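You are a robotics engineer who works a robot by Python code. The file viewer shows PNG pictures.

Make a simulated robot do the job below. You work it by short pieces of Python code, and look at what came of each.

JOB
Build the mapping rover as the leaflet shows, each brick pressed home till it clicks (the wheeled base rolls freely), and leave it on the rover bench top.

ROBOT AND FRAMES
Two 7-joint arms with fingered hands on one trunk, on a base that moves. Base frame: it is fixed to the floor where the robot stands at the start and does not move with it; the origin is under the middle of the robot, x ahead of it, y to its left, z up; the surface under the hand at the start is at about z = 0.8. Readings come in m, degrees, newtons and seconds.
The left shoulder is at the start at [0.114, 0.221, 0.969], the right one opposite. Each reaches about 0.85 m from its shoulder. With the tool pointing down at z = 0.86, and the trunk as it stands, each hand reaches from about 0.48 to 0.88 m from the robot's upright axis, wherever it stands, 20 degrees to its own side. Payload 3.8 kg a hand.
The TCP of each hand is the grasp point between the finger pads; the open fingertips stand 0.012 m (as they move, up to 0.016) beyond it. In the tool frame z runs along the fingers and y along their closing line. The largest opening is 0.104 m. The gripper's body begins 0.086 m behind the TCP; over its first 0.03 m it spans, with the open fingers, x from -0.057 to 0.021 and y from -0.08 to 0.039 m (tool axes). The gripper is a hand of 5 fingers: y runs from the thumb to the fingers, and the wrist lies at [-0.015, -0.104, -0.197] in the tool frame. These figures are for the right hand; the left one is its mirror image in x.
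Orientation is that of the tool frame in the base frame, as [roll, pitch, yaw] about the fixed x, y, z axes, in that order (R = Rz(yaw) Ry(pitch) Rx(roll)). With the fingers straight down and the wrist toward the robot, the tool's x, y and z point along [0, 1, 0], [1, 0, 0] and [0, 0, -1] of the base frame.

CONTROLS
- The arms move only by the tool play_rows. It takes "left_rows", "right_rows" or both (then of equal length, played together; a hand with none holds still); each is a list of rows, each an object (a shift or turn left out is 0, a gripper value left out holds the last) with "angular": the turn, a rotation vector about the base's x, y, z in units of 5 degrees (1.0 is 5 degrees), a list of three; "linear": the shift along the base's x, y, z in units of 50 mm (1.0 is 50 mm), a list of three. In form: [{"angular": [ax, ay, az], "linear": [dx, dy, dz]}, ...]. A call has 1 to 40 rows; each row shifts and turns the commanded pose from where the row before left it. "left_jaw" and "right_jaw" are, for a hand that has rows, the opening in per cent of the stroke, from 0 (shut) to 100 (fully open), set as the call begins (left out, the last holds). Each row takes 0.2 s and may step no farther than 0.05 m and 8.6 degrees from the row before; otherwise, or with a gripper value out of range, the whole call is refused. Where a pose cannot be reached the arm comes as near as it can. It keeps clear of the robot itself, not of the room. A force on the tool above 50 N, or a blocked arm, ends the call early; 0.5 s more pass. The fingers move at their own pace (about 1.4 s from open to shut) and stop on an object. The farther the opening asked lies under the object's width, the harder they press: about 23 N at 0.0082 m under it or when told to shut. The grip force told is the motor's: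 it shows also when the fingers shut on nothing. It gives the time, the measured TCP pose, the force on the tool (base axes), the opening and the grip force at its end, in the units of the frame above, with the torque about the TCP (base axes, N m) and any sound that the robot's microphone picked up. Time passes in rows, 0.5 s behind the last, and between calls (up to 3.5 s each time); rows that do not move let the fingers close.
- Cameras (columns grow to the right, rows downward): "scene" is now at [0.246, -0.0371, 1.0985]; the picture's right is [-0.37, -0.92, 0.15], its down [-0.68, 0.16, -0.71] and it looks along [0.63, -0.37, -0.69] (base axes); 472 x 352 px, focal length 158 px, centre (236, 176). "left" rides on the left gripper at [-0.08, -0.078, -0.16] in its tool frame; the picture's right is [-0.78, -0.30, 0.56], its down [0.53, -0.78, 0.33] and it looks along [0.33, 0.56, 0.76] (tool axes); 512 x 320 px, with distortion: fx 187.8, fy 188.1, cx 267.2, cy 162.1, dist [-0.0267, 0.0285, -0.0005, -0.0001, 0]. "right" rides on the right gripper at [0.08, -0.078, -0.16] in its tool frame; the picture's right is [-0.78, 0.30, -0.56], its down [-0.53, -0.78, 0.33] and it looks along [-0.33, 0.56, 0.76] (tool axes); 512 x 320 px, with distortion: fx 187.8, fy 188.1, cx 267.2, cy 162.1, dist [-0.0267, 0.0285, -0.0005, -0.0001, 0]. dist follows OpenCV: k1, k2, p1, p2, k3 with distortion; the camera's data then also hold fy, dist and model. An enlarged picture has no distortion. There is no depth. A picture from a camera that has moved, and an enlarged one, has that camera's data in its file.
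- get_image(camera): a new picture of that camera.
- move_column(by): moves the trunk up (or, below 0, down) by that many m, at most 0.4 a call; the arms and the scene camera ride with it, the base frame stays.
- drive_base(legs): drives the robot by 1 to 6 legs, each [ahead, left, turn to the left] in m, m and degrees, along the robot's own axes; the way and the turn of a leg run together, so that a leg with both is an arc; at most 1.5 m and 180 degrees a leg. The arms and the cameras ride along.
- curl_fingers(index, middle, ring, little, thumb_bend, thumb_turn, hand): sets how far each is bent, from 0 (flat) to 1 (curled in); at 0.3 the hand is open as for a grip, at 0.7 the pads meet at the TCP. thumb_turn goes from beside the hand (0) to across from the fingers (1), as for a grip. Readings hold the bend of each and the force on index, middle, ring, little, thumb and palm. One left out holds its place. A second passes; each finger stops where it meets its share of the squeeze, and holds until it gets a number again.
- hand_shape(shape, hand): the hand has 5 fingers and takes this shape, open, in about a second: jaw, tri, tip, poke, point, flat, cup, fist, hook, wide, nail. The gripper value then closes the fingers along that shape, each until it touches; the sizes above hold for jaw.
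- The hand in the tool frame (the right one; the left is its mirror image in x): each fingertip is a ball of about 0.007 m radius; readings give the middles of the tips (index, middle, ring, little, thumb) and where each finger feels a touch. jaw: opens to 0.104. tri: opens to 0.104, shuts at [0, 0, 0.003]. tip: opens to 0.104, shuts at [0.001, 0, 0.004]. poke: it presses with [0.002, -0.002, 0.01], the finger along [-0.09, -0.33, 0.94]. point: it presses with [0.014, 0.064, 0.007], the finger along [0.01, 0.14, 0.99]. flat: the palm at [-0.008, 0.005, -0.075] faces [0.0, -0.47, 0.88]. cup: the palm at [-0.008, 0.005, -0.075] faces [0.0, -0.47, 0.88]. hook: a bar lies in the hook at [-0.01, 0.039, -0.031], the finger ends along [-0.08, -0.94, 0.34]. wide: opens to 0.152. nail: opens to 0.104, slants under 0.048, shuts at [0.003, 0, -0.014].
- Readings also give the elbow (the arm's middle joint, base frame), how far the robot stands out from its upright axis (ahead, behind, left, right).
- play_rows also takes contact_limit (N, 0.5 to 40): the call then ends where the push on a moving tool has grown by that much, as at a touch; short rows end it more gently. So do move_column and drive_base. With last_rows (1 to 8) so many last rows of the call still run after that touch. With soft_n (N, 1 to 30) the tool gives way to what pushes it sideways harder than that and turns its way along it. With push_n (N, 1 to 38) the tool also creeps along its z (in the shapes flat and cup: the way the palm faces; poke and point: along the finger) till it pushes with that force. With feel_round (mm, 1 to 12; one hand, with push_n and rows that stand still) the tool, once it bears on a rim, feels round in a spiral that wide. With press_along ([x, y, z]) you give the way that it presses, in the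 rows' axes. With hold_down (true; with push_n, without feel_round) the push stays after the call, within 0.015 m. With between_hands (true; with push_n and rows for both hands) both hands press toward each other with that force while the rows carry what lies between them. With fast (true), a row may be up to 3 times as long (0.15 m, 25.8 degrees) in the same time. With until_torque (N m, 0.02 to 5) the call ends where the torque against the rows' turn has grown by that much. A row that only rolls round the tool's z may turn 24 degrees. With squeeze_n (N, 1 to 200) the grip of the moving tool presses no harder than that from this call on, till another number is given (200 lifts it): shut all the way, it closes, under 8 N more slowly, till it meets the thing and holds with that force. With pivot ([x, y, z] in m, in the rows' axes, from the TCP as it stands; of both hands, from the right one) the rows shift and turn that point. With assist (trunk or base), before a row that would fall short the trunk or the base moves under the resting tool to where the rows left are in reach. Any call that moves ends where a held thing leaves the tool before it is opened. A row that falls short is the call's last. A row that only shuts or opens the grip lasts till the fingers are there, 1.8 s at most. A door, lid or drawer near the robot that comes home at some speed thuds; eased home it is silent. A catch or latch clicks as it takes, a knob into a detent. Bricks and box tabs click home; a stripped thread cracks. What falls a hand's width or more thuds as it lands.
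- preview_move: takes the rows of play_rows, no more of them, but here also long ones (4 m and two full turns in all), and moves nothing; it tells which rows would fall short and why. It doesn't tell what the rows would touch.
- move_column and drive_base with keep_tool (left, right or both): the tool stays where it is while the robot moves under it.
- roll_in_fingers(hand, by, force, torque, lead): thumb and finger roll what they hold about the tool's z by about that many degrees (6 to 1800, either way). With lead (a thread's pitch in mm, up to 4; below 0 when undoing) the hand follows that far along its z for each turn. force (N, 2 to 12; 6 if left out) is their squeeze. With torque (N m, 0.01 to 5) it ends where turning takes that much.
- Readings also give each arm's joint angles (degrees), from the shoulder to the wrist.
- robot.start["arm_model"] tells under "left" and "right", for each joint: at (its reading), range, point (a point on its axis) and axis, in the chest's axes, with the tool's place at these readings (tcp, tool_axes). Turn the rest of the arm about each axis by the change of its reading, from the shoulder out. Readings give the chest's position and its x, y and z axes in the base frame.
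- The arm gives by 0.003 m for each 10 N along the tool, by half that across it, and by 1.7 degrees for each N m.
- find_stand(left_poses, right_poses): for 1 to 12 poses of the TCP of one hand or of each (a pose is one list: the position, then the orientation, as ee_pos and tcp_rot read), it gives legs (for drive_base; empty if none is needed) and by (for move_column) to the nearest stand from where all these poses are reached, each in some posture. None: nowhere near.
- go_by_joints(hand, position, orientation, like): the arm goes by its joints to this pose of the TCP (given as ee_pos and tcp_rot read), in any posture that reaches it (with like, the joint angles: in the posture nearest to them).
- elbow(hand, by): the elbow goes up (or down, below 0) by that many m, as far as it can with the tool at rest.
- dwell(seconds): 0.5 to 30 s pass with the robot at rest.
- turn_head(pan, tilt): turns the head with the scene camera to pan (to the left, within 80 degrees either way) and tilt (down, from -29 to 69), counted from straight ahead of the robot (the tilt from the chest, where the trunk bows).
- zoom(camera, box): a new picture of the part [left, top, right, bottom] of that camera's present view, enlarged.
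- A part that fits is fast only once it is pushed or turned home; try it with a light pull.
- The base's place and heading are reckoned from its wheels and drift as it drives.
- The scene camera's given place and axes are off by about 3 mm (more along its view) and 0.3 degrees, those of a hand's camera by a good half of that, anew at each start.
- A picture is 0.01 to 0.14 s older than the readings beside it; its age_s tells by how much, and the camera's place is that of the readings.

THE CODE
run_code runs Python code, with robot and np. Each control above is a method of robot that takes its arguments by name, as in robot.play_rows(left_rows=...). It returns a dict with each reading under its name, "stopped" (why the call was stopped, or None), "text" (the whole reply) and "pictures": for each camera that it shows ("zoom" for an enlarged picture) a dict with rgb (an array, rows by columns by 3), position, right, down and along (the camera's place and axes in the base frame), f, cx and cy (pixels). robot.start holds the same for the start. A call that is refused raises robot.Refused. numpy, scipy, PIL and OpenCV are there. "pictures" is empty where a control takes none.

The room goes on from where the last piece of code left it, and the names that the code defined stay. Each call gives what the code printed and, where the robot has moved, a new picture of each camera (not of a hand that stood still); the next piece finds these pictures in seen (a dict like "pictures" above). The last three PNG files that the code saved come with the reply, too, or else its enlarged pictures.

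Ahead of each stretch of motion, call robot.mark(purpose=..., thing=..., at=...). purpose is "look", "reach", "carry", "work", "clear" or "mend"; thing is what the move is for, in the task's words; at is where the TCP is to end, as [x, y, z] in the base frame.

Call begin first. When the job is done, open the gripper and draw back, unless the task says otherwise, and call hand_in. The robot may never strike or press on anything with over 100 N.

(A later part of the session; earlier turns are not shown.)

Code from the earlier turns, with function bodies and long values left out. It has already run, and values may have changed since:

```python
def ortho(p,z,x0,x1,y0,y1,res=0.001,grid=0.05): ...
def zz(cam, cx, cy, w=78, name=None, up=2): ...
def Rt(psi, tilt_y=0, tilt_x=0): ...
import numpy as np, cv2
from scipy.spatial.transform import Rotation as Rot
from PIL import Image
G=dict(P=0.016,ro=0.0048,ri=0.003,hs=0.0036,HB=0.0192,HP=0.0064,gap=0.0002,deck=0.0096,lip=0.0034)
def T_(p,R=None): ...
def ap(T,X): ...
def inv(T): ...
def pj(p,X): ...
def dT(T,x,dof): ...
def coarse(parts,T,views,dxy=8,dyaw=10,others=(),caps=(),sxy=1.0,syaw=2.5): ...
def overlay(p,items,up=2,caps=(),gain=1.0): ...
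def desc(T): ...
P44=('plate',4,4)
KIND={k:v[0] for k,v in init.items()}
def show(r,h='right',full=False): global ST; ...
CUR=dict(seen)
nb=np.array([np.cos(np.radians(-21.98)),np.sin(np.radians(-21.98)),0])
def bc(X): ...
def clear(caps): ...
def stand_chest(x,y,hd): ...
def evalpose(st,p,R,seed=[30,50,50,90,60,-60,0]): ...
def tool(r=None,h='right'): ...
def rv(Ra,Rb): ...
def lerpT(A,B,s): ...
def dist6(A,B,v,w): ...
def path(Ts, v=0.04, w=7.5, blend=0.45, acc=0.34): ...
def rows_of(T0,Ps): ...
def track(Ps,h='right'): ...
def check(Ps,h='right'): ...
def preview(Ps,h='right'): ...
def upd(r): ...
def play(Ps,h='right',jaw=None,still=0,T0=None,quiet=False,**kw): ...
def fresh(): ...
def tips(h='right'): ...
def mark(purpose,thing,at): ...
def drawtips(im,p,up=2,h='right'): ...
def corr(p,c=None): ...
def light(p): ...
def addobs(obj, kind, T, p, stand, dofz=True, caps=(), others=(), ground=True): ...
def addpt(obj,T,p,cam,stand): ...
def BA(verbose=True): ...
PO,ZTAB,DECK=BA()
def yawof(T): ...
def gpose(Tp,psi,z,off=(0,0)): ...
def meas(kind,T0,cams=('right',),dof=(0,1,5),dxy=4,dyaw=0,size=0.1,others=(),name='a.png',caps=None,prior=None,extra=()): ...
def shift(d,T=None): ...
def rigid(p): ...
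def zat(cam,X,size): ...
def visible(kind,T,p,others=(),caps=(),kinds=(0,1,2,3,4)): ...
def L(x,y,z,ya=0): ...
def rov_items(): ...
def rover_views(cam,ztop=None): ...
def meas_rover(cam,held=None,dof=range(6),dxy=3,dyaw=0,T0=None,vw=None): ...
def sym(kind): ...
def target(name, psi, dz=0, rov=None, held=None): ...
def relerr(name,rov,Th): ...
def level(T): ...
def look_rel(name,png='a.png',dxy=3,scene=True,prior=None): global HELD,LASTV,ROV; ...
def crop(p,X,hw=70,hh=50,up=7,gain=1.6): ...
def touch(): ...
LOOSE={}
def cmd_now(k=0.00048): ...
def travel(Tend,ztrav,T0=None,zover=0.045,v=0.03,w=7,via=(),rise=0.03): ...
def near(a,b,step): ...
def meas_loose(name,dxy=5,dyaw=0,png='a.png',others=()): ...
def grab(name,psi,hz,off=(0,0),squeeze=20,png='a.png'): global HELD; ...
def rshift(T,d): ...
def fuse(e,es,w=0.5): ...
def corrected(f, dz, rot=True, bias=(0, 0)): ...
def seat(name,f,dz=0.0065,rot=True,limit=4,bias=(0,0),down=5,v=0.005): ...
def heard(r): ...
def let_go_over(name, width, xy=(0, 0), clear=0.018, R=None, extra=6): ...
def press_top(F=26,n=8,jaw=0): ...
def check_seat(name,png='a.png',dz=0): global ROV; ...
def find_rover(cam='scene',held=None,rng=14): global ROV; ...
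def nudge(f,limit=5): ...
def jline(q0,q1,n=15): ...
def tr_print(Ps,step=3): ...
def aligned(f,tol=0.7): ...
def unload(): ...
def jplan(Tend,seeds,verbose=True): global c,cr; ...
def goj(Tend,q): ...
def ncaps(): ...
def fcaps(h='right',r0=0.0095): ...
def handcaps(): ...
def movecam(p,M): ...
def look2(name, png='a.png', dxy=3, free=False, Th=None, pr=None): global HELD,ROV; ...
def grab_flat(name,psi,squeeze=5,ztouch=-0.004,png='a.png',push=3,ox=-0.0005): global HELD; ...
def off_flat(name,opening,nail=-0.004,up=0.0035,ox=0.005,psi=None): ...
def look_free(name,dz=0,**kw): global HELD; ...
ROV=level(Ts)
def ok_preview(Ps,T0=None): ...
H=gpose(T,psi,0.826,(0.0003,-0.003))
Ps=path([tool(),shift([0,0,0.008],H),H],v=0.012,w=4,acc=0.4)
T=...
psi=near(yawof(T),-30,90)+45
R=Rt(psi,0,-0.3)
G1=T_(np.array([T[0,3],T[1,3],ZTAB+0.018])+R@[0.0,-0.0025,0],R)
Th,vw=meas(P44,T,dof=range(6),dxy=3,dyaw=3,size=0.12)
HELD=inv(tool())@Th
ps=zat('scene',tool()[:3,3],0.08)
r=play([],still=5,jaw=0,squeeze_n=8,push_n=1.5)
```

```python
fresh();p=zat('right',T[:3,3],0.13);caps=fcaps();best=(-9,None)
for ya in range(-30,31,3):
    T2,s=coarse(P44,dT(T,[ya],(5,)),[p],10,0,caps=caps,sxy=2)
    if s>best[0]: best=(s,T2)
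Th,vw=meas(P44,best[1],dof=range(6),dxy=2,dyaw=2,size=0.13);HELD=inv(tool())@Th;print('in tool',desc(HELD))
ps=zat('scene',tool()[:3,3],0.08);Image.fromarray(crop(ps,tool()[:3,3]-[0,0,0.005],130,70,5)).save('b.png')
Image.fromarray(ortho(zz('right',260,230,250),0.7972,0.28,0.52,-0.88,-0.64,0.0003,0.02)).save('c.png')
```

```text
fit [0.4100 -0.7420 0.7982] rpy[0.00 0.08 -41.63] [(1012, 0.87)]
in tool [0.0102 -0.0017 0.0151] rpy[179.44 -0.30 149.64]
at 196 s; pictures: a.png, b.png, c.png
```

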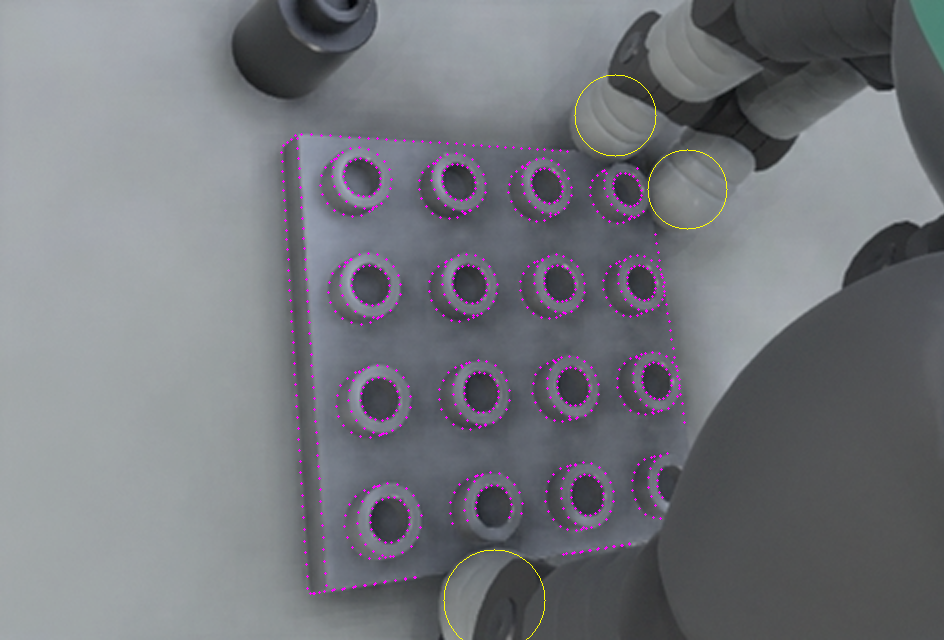

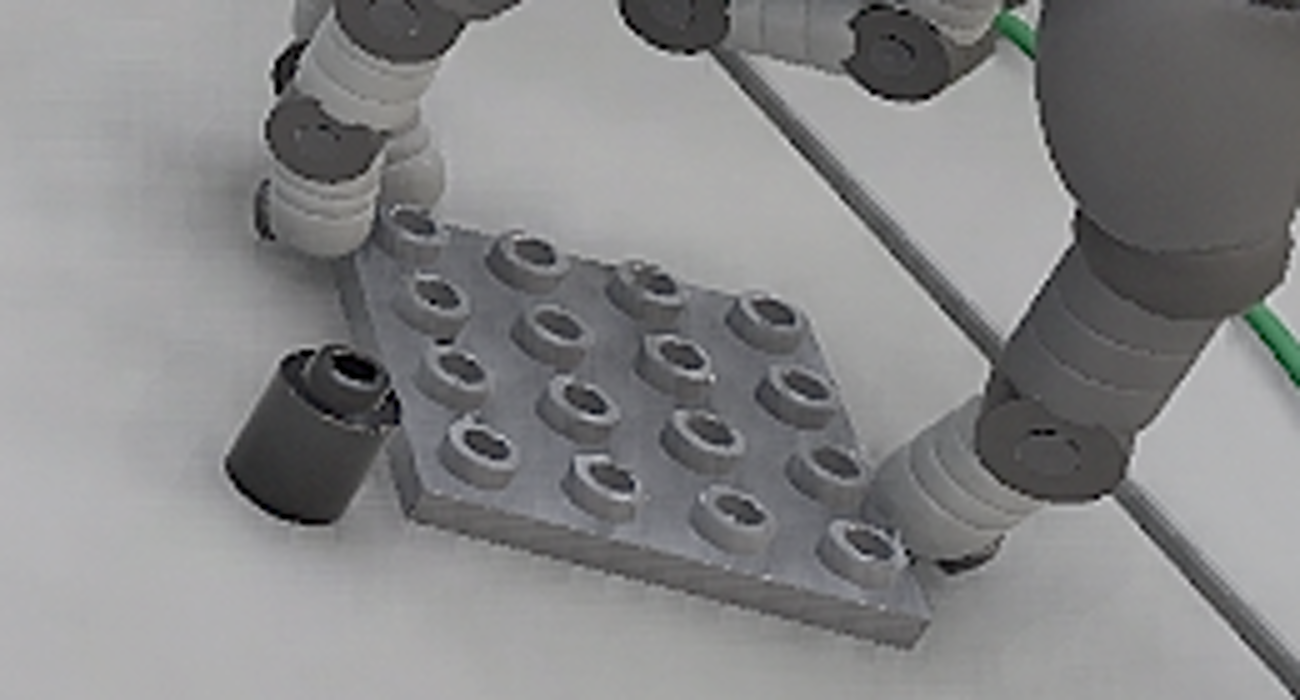

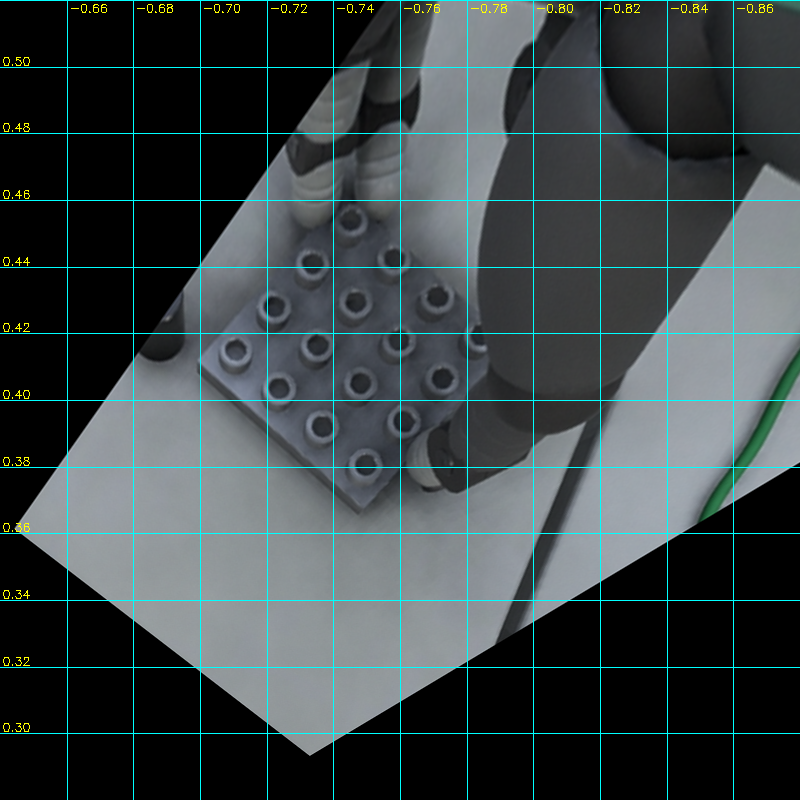

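```python
LOOSE['plate']=level(Th);T=LOOSE['plate'];psi=yawof(T)
def gpl(T,z):
    R=Rt(yawof(T),0,-1.3);return T_(np.array([T[0,3],T[1,3],z])+Rt(yawof(T))@[0.0,0.0075,0],R)
T0=tool();H=gpl(T,0.828)
Ps=[shift([0,0,0.001]),shift([0,0,0.002])]+path([shift([0,0,0.002]),shift([0,0,0.028]),shift([0,0,0.008],H),H],v=0.012,w=7.5,acc=0.4,blend=0.3)
if ok_preview(Ps):
    r=play(Ps,jaw=82,squeeze_n=6);print(tips()[[0,1,4]])
    T=meas_loose('plate',dxy=5,dyaw=3)
```

```text
t 199.1 pos [0.4154, -0.7483, 0.8262] rot [178.8, 0.1, 48.3] F [0.2, 0.4, -0.3] open 0.0878 grip 0.1 [0.0, 0.1, 0.0, 0.0, 0.1, 0.1] stopped None ["right joints allow a turn about the tool's z of: [120.0, -60.0]"]
[[ 0.0082  0.0497  0.0045]
 [-0.0087  0.0502  0.0039]
 [-0.0013 -0.0491  0.003 ]]
free [0.4093 -0.7425 0.7972] rpy[0.05 -0.08 -41.84] [(1052, 0.82)]
fit [0.4093 -0.7426 0.7969] rpy[0.00 0.00 -41.84] [(1054, 0.76)] moved [-0.6 -0.6 -1.3] in tool [0.0003 -0.0089 0.0291] rpy[-179.90 -1.20 90.14]
at 199 s; pictures: scene, right, a.png
```

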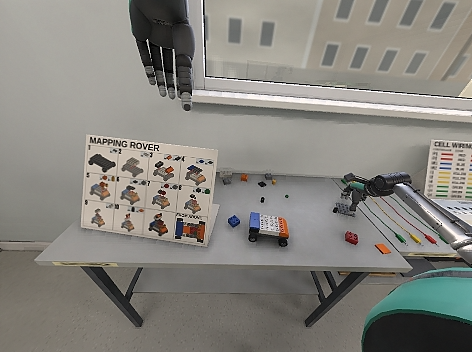

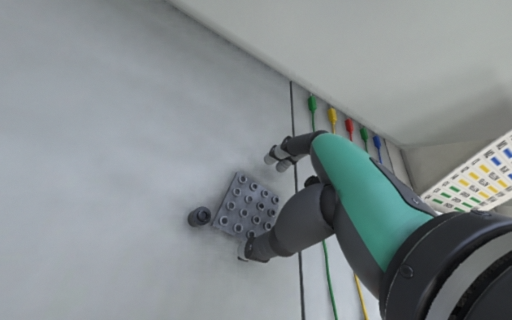

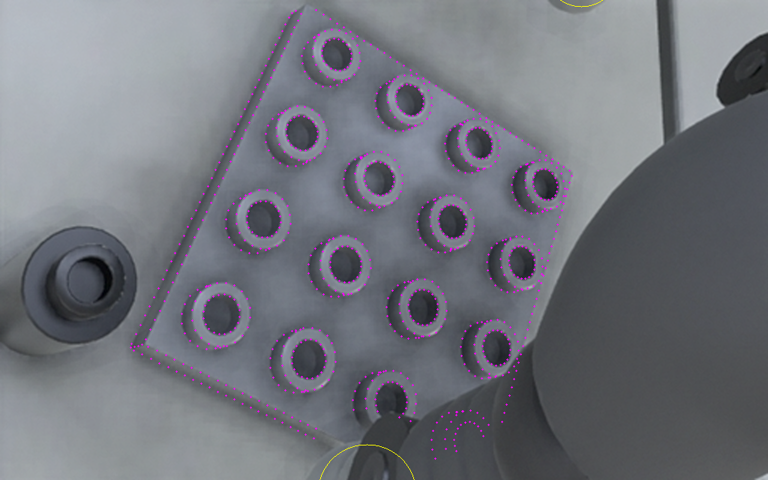

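```python
G1=gpl(T,ZTAB+0.018);G1=shift(G1[:3,:3]@[0,-0.0005,0],G1)
r=play(path([tool(),G1],v=0.005,acc=0.6)+[shift([0,0,-0.001*i],G1) for i in range(1,8)],contact_limit=2);touch();print(tool()[2,3]-ZTAB)
r=robot.curl_fingers(index=0.68,middle=0.68,hand='right');show(r);touch();print(tips()[[0,1,4]],r['right_bend'])
fresh();Th,vw=meas(P44,T,dof=range(6),dxy=5,dyaw=3,size=0.12);HELD=inv(tool())@Th;print('in tool',desc(HELD))
ps=zat('scene',tool()[:3,3],0.08);Image.fromarray(crop(ps,tool()[:3,3]-[0,0,0.005],130,70,5)).save('b.png')
```

```text
t 201.5 pos [0.4137, -0.7462, 0.8108] rot [179.0, 0.2, 48.5] F [0.5, 0.6, 0.2] open 0.0845 grip 0.0 [0.0, 0.1, 0.0, 0.1, 0.6, 0.0] stopped stopped in row 9 (right hand): the force on the tool changed by as much as was asked; the commanded pose now lies on the row's line, as far along as the tool got ["right joints allow a turn about the tool's z of: [120.0, -70.0]", "stopped in row 9 (right hand): the force on the tool changed by as much as was asked; the commanded pose now lies on the row's line, as far along as the tool got"]
['right_torque: [0.04, 0.02, 0.02]', 'right_touch: [-, -, -, -, [0.002, -0.055, 0.01]]']
0.014615607233184225
t 202.8 pos [0.4151, -0.748, 0.8122] rot [178.6, 0.3, 48.0] F [0.1, 0.0, 2.7] open 0.0699 grip 1.4 [0.0, 2.4, 0.1, 0.0, 0.1, 0.0] stopped None []
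['right_mean force: [0.19, -0.03, 1.5]', 'right_torque: [-0.11, -0.06, -0.01]', 'right_touch: [-, [-0.0099, 0.0443, 0.0145], -, -, -]']
[[ 0.0073  0.0332  0.0057]
 [-0.0123  0.0438  0.0063]
 [ 0.0003 -0.0519  0.0027]] [0.48, 0.41, 0.95, 0.96, 0.36, 0.98]
fit [0.4098 -0.7435 0.7966] rpy[-0.15 0.02 -41.80] [(991, 0.81)]
in tool [-0.0002 -0.0073 0.0154] rpy[-179.84 -1.42 89.80]
at 203 s; pictures: scene, right, a.png, b.png
```

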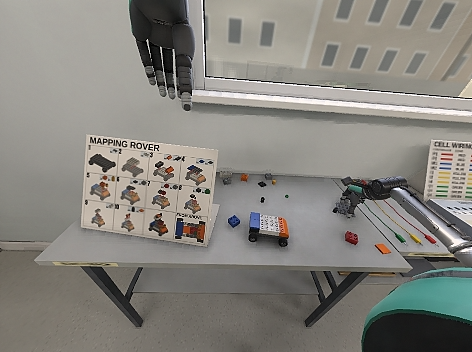

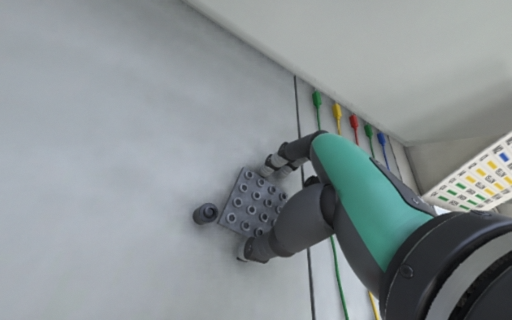

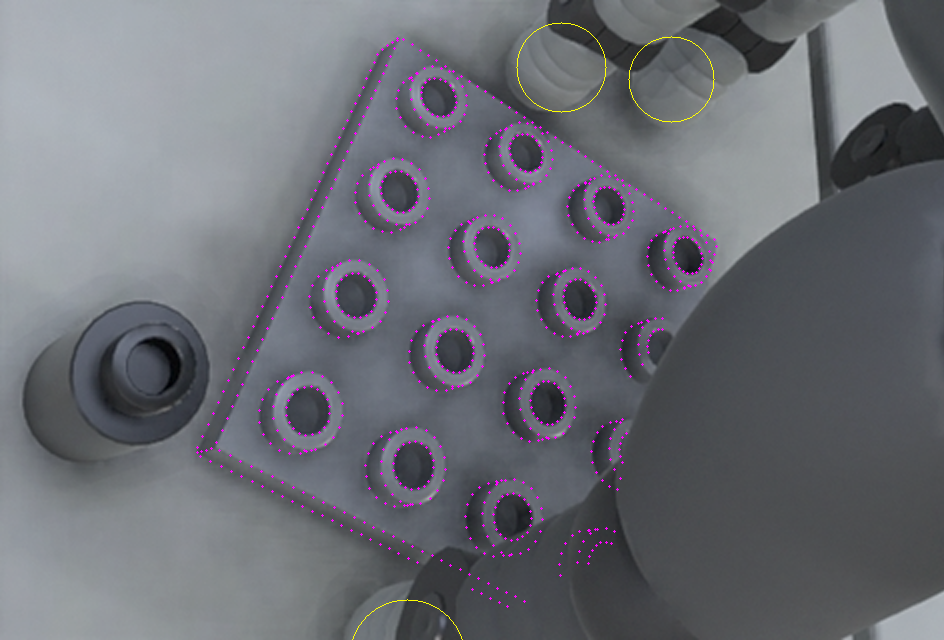

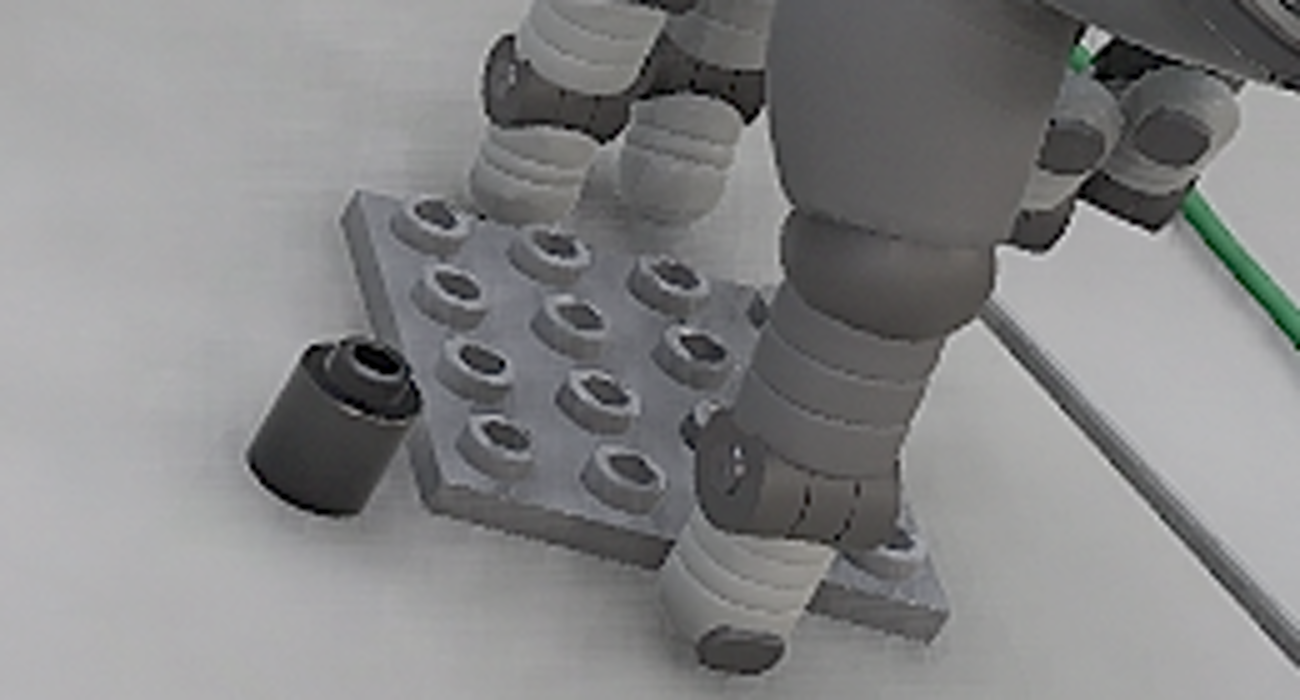

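```python
import inspect
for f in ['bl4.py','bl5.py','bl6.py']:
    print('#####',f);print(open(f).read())
fresh()
p=zat('right',LOOSE['plate'][:3,3]+[0,0,0.005],0.15);Image.fromarray(drawtips(overlay(p,[],2,(),1.3),p)).save('a.png')
Image.fromarray(overlay(corr(dict(CUR['scene'],cam='scene')),[],2,(),1.3)).save('b.png')
```

```text
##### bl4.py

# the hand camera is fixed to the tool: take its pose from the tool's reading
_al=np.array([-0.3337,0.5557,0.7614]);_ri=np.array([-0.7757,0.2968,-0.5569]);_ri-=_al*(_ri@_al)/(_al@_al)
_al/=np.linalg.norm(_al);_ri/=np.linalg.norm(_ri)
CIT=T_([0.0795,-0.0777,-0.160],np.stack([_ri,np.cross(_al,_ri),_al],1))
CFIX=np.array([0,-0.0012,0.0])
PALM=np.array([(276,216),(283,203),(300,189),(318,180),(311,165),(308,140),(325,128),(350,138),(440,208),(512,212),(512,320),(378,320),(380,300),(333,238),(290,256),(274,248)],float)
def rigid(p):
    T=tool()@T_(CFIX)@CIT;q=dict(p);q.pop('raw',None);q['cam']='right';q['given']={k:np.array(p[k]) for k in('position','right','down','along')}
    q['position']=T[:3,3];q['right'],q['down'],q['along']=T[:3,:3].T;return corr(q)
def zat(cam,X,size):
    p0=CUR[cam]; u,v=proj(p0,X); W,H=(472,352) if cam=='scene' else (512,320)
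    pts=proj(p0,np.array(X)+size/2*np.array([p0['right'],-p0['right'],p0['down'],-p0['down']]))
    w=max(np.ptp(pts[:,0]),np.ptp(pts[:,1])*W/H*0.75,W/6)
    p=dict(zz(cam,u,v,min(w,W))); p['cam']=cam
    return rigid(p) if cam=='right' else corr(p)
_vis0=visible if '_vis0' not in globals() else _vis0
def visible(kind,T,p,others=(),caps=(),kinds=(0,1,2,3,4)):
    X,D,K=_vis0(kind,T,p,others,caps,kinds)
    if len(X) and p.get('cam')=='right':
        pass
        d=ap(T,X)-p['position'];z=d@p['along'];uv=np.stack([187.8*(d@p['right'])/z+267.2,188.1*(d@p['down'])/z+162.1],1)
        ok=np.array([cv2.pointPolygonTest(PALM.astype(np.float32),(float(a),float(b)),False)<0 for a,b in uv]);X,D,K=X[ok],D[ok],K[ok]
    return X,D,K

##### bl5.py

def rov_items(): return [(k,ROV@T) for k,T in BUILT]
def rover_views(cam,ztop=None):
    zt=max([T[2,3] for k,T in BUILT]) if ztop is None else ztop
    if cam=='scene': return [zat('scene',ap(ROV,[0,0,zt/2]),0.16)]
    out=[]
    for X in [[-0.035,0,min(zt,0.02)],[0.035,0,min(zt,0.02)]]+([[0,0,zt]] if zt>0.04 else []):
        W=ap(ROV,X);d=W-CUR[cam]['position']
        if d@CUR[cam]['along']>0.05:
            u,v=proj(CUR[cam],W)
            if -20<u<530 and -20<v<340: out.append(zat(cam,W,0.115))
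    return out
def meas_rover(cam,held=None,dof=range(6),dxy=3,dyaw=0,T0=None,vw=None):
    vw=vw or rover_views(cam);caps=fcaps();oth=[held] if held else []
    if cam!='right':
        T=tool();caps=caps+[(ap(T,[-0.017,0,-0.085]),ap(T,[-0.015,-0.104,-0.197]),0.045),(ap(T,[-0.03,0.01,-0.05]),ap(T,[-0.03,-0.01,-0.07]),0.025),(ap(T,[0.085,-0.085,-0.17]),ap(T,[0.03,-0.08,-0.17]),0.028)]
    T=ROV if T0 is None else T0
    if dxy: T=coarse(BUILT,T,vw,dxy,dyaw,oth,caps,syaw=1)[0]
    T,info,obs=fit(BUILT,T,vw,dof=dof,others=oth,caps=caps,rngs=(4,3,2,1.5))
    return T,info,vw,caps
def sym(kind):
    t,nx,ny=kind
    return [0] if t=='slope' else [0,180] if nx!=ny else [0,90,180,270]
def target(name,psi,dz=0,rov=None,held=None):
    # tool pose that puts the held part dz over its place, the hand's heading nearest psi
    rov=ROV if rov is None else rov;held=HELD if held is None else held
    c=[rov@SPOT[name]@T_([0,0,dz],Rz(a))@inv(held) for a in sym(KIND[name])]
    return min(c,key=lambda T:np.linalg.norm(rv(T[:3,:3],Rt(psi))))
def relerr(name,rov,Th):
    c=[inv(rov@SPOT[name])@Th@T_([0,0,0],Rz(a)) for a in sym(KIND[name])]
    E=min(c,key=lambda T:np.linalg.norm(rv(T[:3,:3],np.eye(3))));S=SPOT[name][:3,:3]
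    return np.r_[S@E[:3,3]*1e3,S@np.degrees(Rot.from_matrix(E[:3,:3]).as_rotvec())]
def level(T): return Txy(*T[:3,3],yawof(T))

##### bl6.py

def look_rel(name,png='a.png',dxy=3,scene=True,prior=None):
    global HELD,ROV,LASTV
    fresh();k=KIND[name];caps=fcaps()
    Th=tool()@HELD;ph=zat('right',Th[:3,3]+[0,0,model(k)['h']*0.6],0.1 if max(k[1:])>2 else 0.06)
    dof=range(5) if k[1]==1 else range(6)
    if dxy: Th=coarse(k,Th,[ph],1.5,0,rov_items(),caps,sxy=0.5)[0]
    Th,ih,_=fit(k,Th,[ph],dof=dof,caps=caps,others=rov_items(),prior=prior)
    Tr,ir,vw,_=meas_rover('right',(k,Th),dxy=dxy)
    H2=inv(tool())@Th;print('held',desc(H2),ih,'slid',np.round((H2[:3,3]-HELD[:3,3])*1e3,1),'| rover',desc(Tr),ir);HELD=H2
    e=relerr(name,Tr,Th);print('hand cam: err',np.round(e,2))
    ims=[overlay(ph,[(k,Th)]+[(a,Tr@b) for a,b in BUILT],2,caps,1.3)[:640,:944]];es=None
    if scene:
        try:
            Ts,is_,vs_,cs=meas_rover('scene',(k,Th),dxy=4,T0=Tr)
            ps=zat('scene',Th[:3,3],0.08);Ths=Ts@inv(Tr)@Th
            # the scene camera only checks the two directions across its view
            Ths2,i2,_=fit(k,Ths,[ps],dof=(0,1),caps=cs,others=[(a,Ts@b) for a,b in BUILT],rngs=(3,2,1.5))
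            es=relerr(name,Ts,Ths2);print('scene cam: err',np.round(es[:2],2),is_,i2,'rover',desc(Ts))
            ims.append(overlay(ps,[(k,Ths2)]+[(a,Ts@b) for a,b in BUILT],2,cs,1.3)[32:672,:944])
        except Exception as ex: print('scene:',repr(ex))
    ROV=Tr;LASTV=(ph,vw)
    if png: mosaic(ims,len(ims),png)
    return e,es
at 203 s; pictures: a.png, b.png
```

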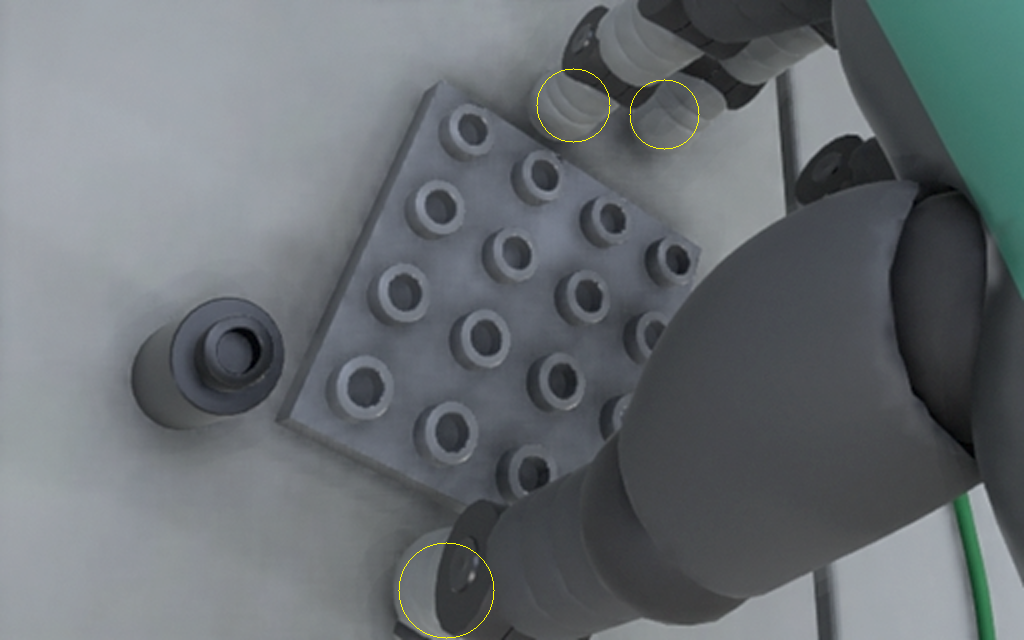

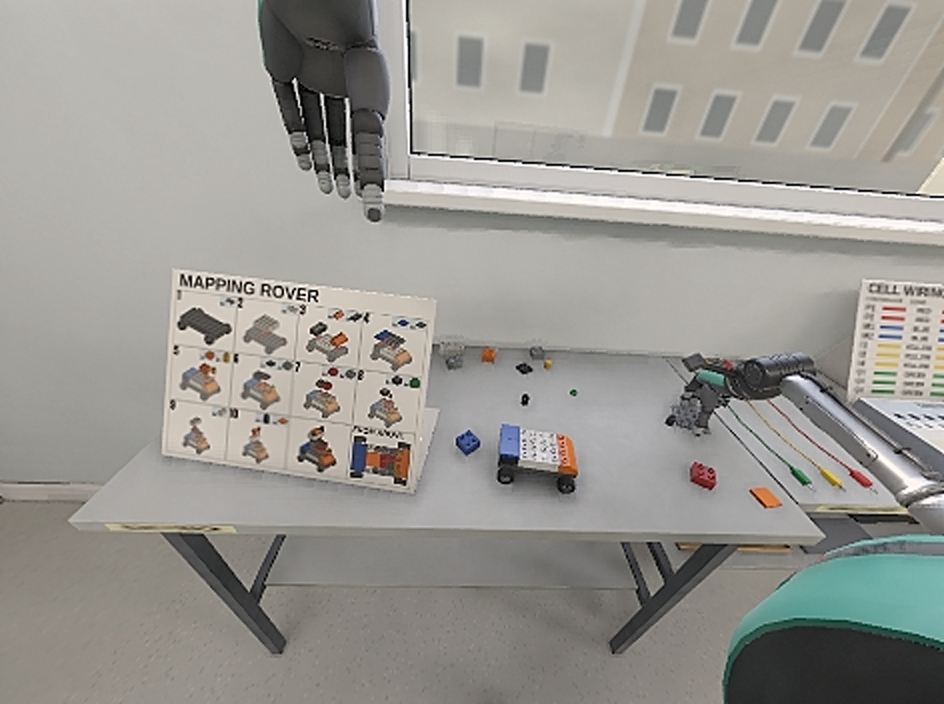

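```python
def tipsw():
    T=tool();W=ap(T,tips());print('tip heights mm',np.round((W[[0,1,4],2]-ZTAB)*1e3,1),'tips',np.round(tips()[[0,1,4]]*1e3,1).tolist(),'F',ST['right_finger forces'],ST['right_ft_force'],ST.get('right_touch'))
tipsw()
def tiltx(T,deg,piv):
    return T@T_(piv)@T_([0,0,0],Rot.from_euler('x',deg,degrees=True).as_matrix())@T_(-np.array(piv))
T0=tool()
for s in(1.5,-1.5):
    print(s,np.round((ap(tiltx(T0,s,[0,-0.012,0.01]),tips())[[0,1,4],2]-ZTAB)*1e3,1))
```

```text
tip heights mm [11.1 10.9 12. ] tips [[7.3, 33.2, 5.7], [-12.3, 43.8, 6.3], [0.3, -51.9, 2.7]] F [0.0, 2.4, 0.1, 0.0, 0.1, 0.0] [0.1, 0.0, 2.7] [None, [-0.0099, 0.0443, 0.0145], None, None, None]
1.5 [ 9.9  9.4 13.1]
-1.5 [12.3 12.3 11. ]
at 203 s; pictures: none, as the robot has not moved
```

```python
mark('reach','grey 4x4 plate',tool()[:3,3])
T1=shift([0,0,0.0002],tiltx(tool(),-1.3,[0,-0.02,0.01]))
r=play([T1],still=0,squeeze_n=8);tipsw()
r=robot.curl_fingers(index=.68,middle=.68,hand='right');show(r);tipsw()
fresh()
p=zat('right',LOOSE['plate'][:3,3]+[0,0,0.005],0.15);Image.fromarray(drawtips(overlay(p,[],2,(),1.3),p)).save('a.png')
```

```text
t 204.2 pos [0.4149, -0.7478, 0.8122] rot [177.4, 0.0, 48.0] F [-0.6, -0.7, 3.3] open 0.0603 grip 2.6 [1.3, 2.7, 0.0, 0.0, 1.4, 0.0] stopped None ["right joints allow a turn about the tool's z of: [120.0, -70.0]"]
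tip heights mm [10.4 10.7 10.3] tips [[6.6, 23.1, 6.7], [-14.3, 41.7, 7.2], [0.0, -51.6, 3.4]] F [1.3, 2.7, 0.0, 0.0, 1.4, 0.0] [-0.6, -0.7, 3.3] [[0.0072, 0.0179, 0.0079], [-0.0089, 0.0443, 0.0146], None, None, [0.0002, -0.0463, 0.0054]]
t 205.1 pos [0.4144, -0.7469, 0.8113] rot [177.6, -0.1, 48.0] F [-0.5, -0.2, 3.2] open 0.0606 grip 3.0 [1.9, 2.1, 0.1, 0.0, 1.9, 0.0] stopped None []
tip heights mm [ 9.4 11.1  9.6] tips [[6.6, 23.1, 6.7], [-10.9, 39.4, 5.7], [0.0, -51.6, 3.4]] F [1.9, 2.1, 0.1, 0.0, 1.9, 0.0] [-0.5, -0.2, 3.2] [[0.0073, 0.0175, 0.0081], [-0.0093, 0.039, 0.0139], None, None, [-0.0001, -0.0469, 0.0044]]
at 205 s; pictures: scene, right, a.png
```

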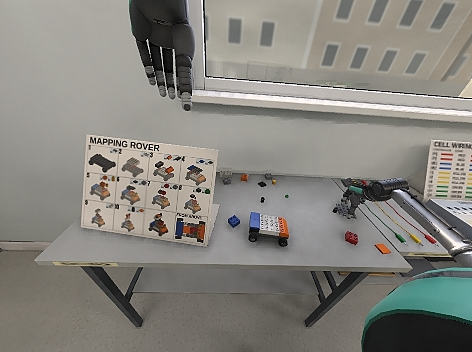

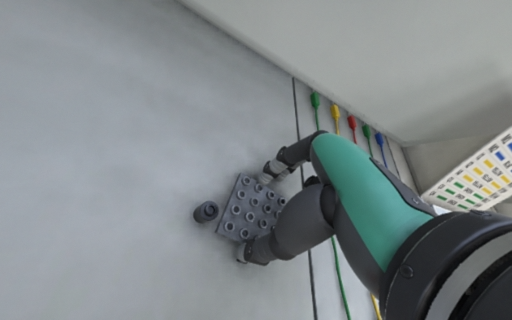

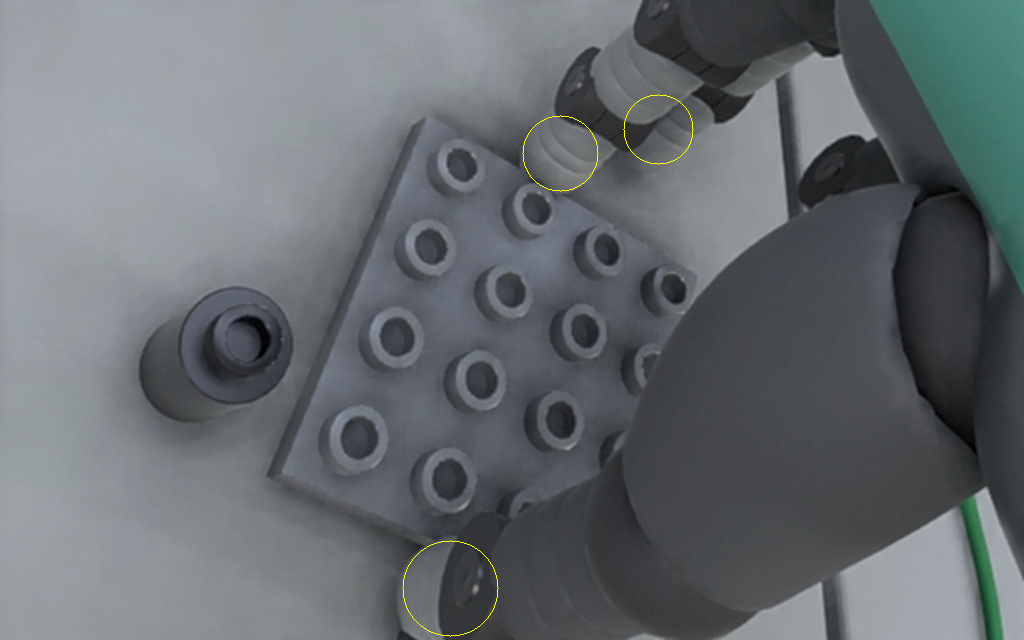

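```python
mark('carry','grey 4x4 plate',tool()[:3,3]+[0,0,0.006])
T0=tool()
r=play([shift([0,0,z],T0) for z in(0.0008,0.0016,0.0024,0.0032,0.0042,0.0055,0.007)],still=3);tipsw()
fresh()
Th,vw=meas(KIND['plate'],LOOSE['plate']@T_([0,0,0.004]),dof=range(6),dxy=9,size=0.11,name='a.png');HELD=inv(tool())@Th;print('in tool',desc(HELD))
```

```text
t 207.2 pos [0.4148, -0.748, 0.8176] rot [177.7, 0.0, 48.0] F [0.0, -0.1, 0.2] open 0.0575 grip 0.3 [0.6, 0.1, 0.0, 0.1, 0.7, 0.0] stopped None ["right joints allow a turn about the tool's z of: [120.0, -70.0]"]
tip heights mm [16.5 17.  15.9] tips [[6.5, 20.5, 5.7], [-10.3, 37.2, 5.9], [0.4, -50.9, 3.5]] F [0.6, 0.1, 0.0, 0.1, 0.7, 0.0] [0.0, -0.1, 0.2] [[0.0093, 0.0147, 0.008], None, None, None, [-0.0004, -0.045, 0.0055]]
fit [0.4050 -0.7393 0.7995] rpy[-0.07 4.19 -39.06] [(921, 0.81)]
in tool [-0.0001 -0.0138 0.0176] rpy[-179.95 -6.49 87.05]
at 207 s; pictures: scene, right, a.png
```

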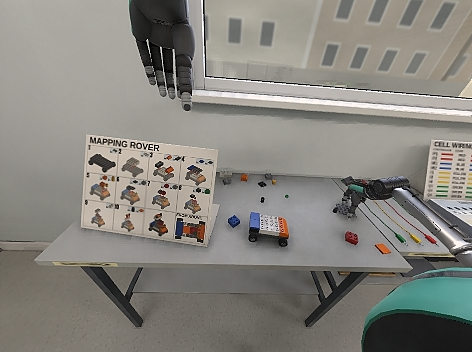

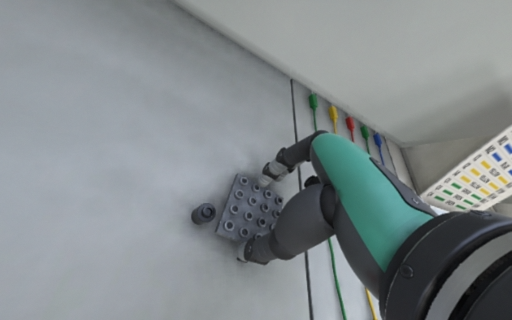

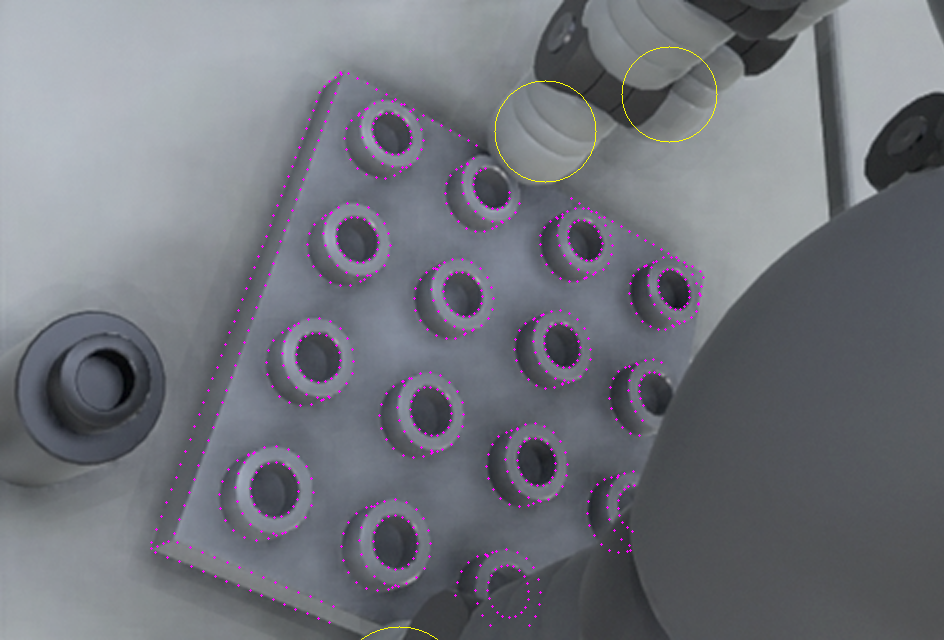

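```python
print(G, nb)
tb=np.array([-nb[1],nb[0],0])
def nt(n,t,z=0): return nb*n+tb*t+[0,0,z]
for k in('blk2','red','otile','plate'): print(k,np.round(bc(LOOSE[k][:3,3]),3),yawof(LOOSE[k]))
print('rover',np.round(bc(ROV[:3,3]),3))
p=zat('scene',nt(0.52,-0.45,ZTAB),0.42)
im=overlay(p,[(KIND[k],LOOSE[k]) for k in('blk2','red','otile')],2,(),1.2)
for n in(0.427,):
    for t in np.arange(-0.6,-0.2,0.02):
        u,v=(pj(p,nt(n,t,ZTAB))+0.5)*2;cv2.circle(im,(int(u),int(v)),2,(255,0,0),-1)
Image.fromarray(im).save('a.png')
T0=tool()
def W(n,t,psi,z=0.812):
    R=Rt(psi)@Rot.from_euler('x',-2.4,degrees=True).as_matrix();return T_(nt(n,t,z)-R@[0,-0.014,0],R)
print(desc(W(0.652,-0.534,-42)),desc(T0))
for psis in([-42,-35,20,68,68,68],[-42,-45,-80,-112,-112,-112]):
    Ws=[T0,W(0.60,-0.535,psis[1]),W(0.578,-0.52,psis[2]),W(0.582,-0.47,psis[3]),W(0.57,-0.37,psis[4]),W(0.44,-0.36,psis[5])]
    Ps=path(Ws,v=0.015,w=8);check(Ps)
    if len(Ps)<=40: preview(Ps)
```

```text
{'P': 0.016, 'ro': 0.00465, 'ri': 0.0029, 'hs': 0.0043, 'HB': 0.0192, 'HP': 0.0064, 'gap': 0.0004, 'deck': 0.0102, 'lip': 0.0064} [ 0.9273 -0.3743  0.    ]
blk2 [ 0.65  -0.48   0.796] 0.0
red [ 0.515 -0.462  0.796] 37.671356876761884
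otile [ 0.483 -0.556  0.796] -13.243859440287967
plate [ 0.658 -0.535  0.797] -41.83586156307732
rover [ 0.535 -0.168  0.83 ]
[0.4151 -0.7486 0.8126] rpy[177.60 0.00 48.00] [0.4148 -0.7480 0.8176] rpy[177.70 0.00 48.00]
rows 32 leaflet 0.339 wall 0.229 elbow z>=0.96 joint margin 22 ik err 0.0000 end q [-34.  44.  53. 114. 100. -93. -77.]
preview: every row is in reach
right fingertips at the last pose, as now bent (base frame): [[0.28, -0.462, 0.808], [0.302, -0.452, 0.809], [0.298, -0.502, 0.868], [0.308, -0.507, 0.875], [0.259, -0.531, 0.808]]
rows 28 leaflet 0.239 wall 0.229 elbow z>=0.95 joint margin 0 ik err 0.0206 end q [ -47.   71.   39.  136.   45. -115.  141.]
preview: every row is in reach
right fingertips at the last pose, as now bent (base frame): [[0.266, -0.532, 0.808], [0.244, -0.541, 0.809], [0.248, -0.491, 0.868], [0.238, -0.486, 0.875], [0.286, -0.462, 0.808]]
at 207 s; pictures: scene, a.png
```

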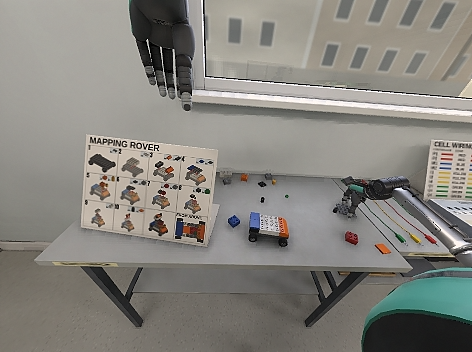

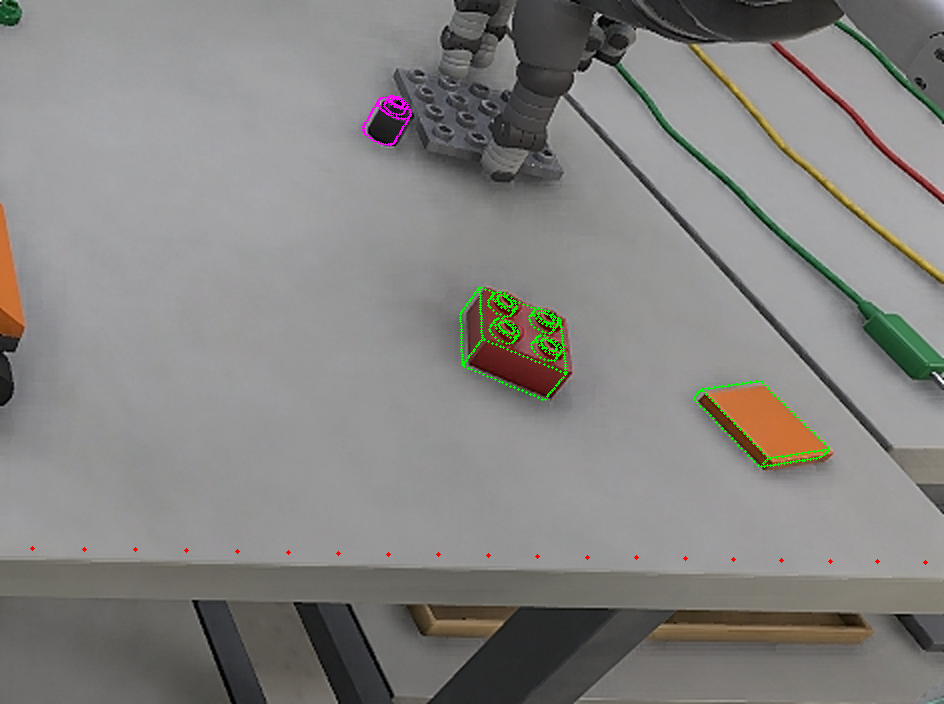

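```python
mark('mend','grey 4x4 plate',tool()[:3,3]+[0,0,-0.006])
r=robot.curl_fingers(index=.505,middle=.505,hand='right');show(r);tipsw()
T0=tool();A=rshift(T0,[0,-0.0015,0]) if False else T0@T_([0,-0.0015,0])
r=play([shift([0,0,-z],A) for z in(0.001,0.0025,0.004,0.005,0.0057)],contact_limit=2,squeeze_n=6);tipsw()
fresh()
Th,vw=meas(KIND['plate'],level(T_([0,0,-0.003])@Th),dof=range(6),dxy=4,size=0.11,name='a.png');print('in tool',desc(inv(tool())@Th))
```

```text
t 208.5 pos [0.4148, -0.748, 0.8175] rot [177.7, 0.1, 48.0] F [-0.4, 0.5, 0.6] open 0.0655 grip 0.2 [0.0, 0.1, 0.0, 0.0, 0.0, 0.0] stopped None []
tip heights mm [17.6 18.4 15.8] tips [[6.1, 28.2, 4.8], [-10.8, 34.4, 4.3], [0.4, -50.9, 3.5]] F [0.0, 0.1, 0.0, 0.0, 0.0, 0.0] [-0.4, 0.5, 0.6] None
t 209.8 pos [0.4141, -0.7469, 0.8132] rot [177.7, 0.1, 48.0] F [-0.1, -0.4, -0.6] open 0.0728 grip 0.0 [0.0, 0.0, 0.0, 0.0, 0.2, 0.0] stopped None ["right joints allow a turn about the tool's z of: [120.0, -70.0]"]
tip heights mm [12.4 14.1 11.5] tips [[6.0, 35.9, 6.1], [-10.8, 34.4, 4.3], [0.4, -50.9, 3.5]] F [0.0, 0.0, 0.0, 0.0, 0.2, 0.0] [-0.1, -0.4, -0.6] None
fit [0.4062 -0.7399 0.7977] rpy[-0.26 0.06 -39.36] [(944, 0.84)]
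in tool [-0.0000 -0.0112 0.0151] rpy[179.95 -2.35 87.36]
at 210 s; pictures: scene, right, a.png
```

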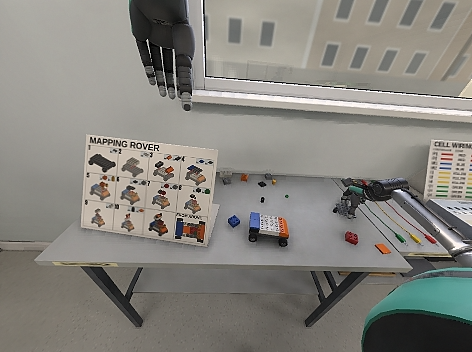

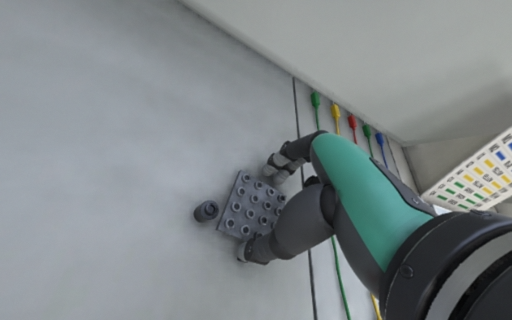

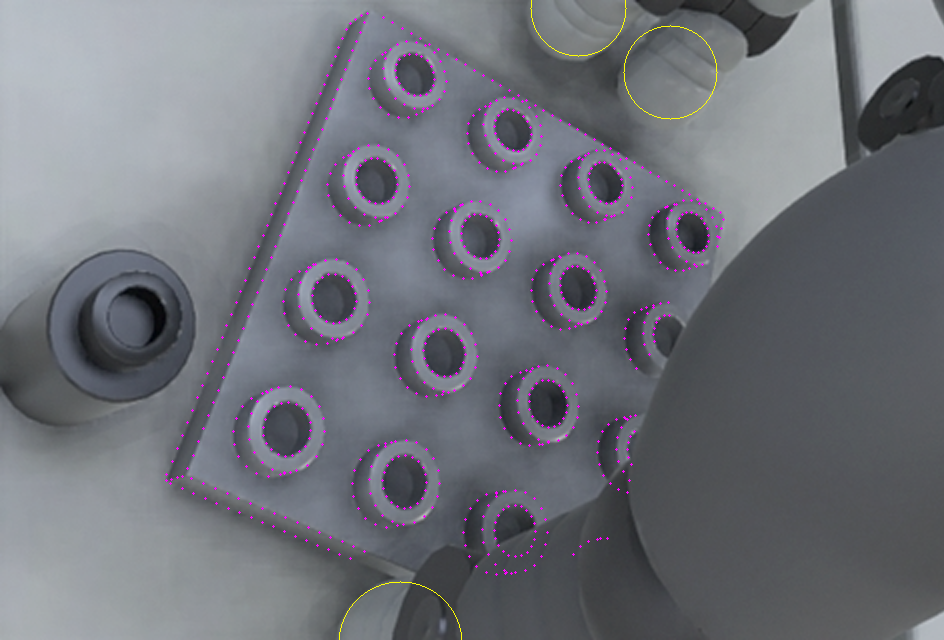

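```python
LOOSE['plate']=level(Th)
r=robot.curl_fingers(index=.62,middle=.62,hand='right');show(r);tipsw()
r=play([shift([0,0,-0.0006]),shift([0,0,-0.0012])],still=3);tipsw()
fresh()
Th,vw=meas(KIND['plate'],LOOSE['plate'],dof=range(6),dxy=4,size=0.11,name='a.png');HELD=inv(tool())@Th;print('in tool',desc(HELD))
```

```text
t 211.1 pos [0.414, -0.7468, 0.8132] rot [177.7, 0.0, 48.0] F [-0.2, 0.3, 0.6] open 0.061 grip 0.5 [0.5, 0.3, 0.1, 0.0, 0.8, 0.0] stopped None []
tip heights mm [13.2 13.4 11.6] tips [[7.0, 24.3, 4.8], [-11.8, 24.8, 4.6], [-0.6, -51.5, 3.4]] F [0.5, 0.3, 0.1, 0.0, 0.8, 0.0] [-0.2, 0.3, 0.6] [[0.006, 0.0185, 0.0078], [-0.0119, 0.0192, 0.0082], None, None, [-0.0006, -0.045, 0.0052]]
t 212.2 pos [0.4131, -0.7453, 0.812] rot [177.7, 0.0, 48.0] F [1.1, -1.5, 2.4] open 0.0607 grip 3.2 [1.1, 1.8, 0.0, 0.1, 2.5, 0.0] stopped None ["right joints allow a turn about the tool's z of: [120.0, -70.0]"]
tip heights mm [11.4 11.9 10.1] tips [[6.1, 22.1, 5.3], [-10.9, 22.1, 4.8], [-1.0, -52.7, 3.6]] F [1.1, 1.8, 0.0, 0.1, 2.5, 0.0] [1.1, -1.5, 2.4] [[0.0056, 0.0158, 0.0079], [-0.0107, 0.0169, 0.0072], None, None, [0.0003, -0.0492, 0.0056]]
fit [0.4020 -0.7353 0.7972] rpy[-0.12 0.01 -39.43] [(892, 0.84)]
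in tool [-0.0000 -0.0155 0.0142] rpy[179.98 -2.31 87.43]
at 212 s; pictures: scene, right, a.png
```

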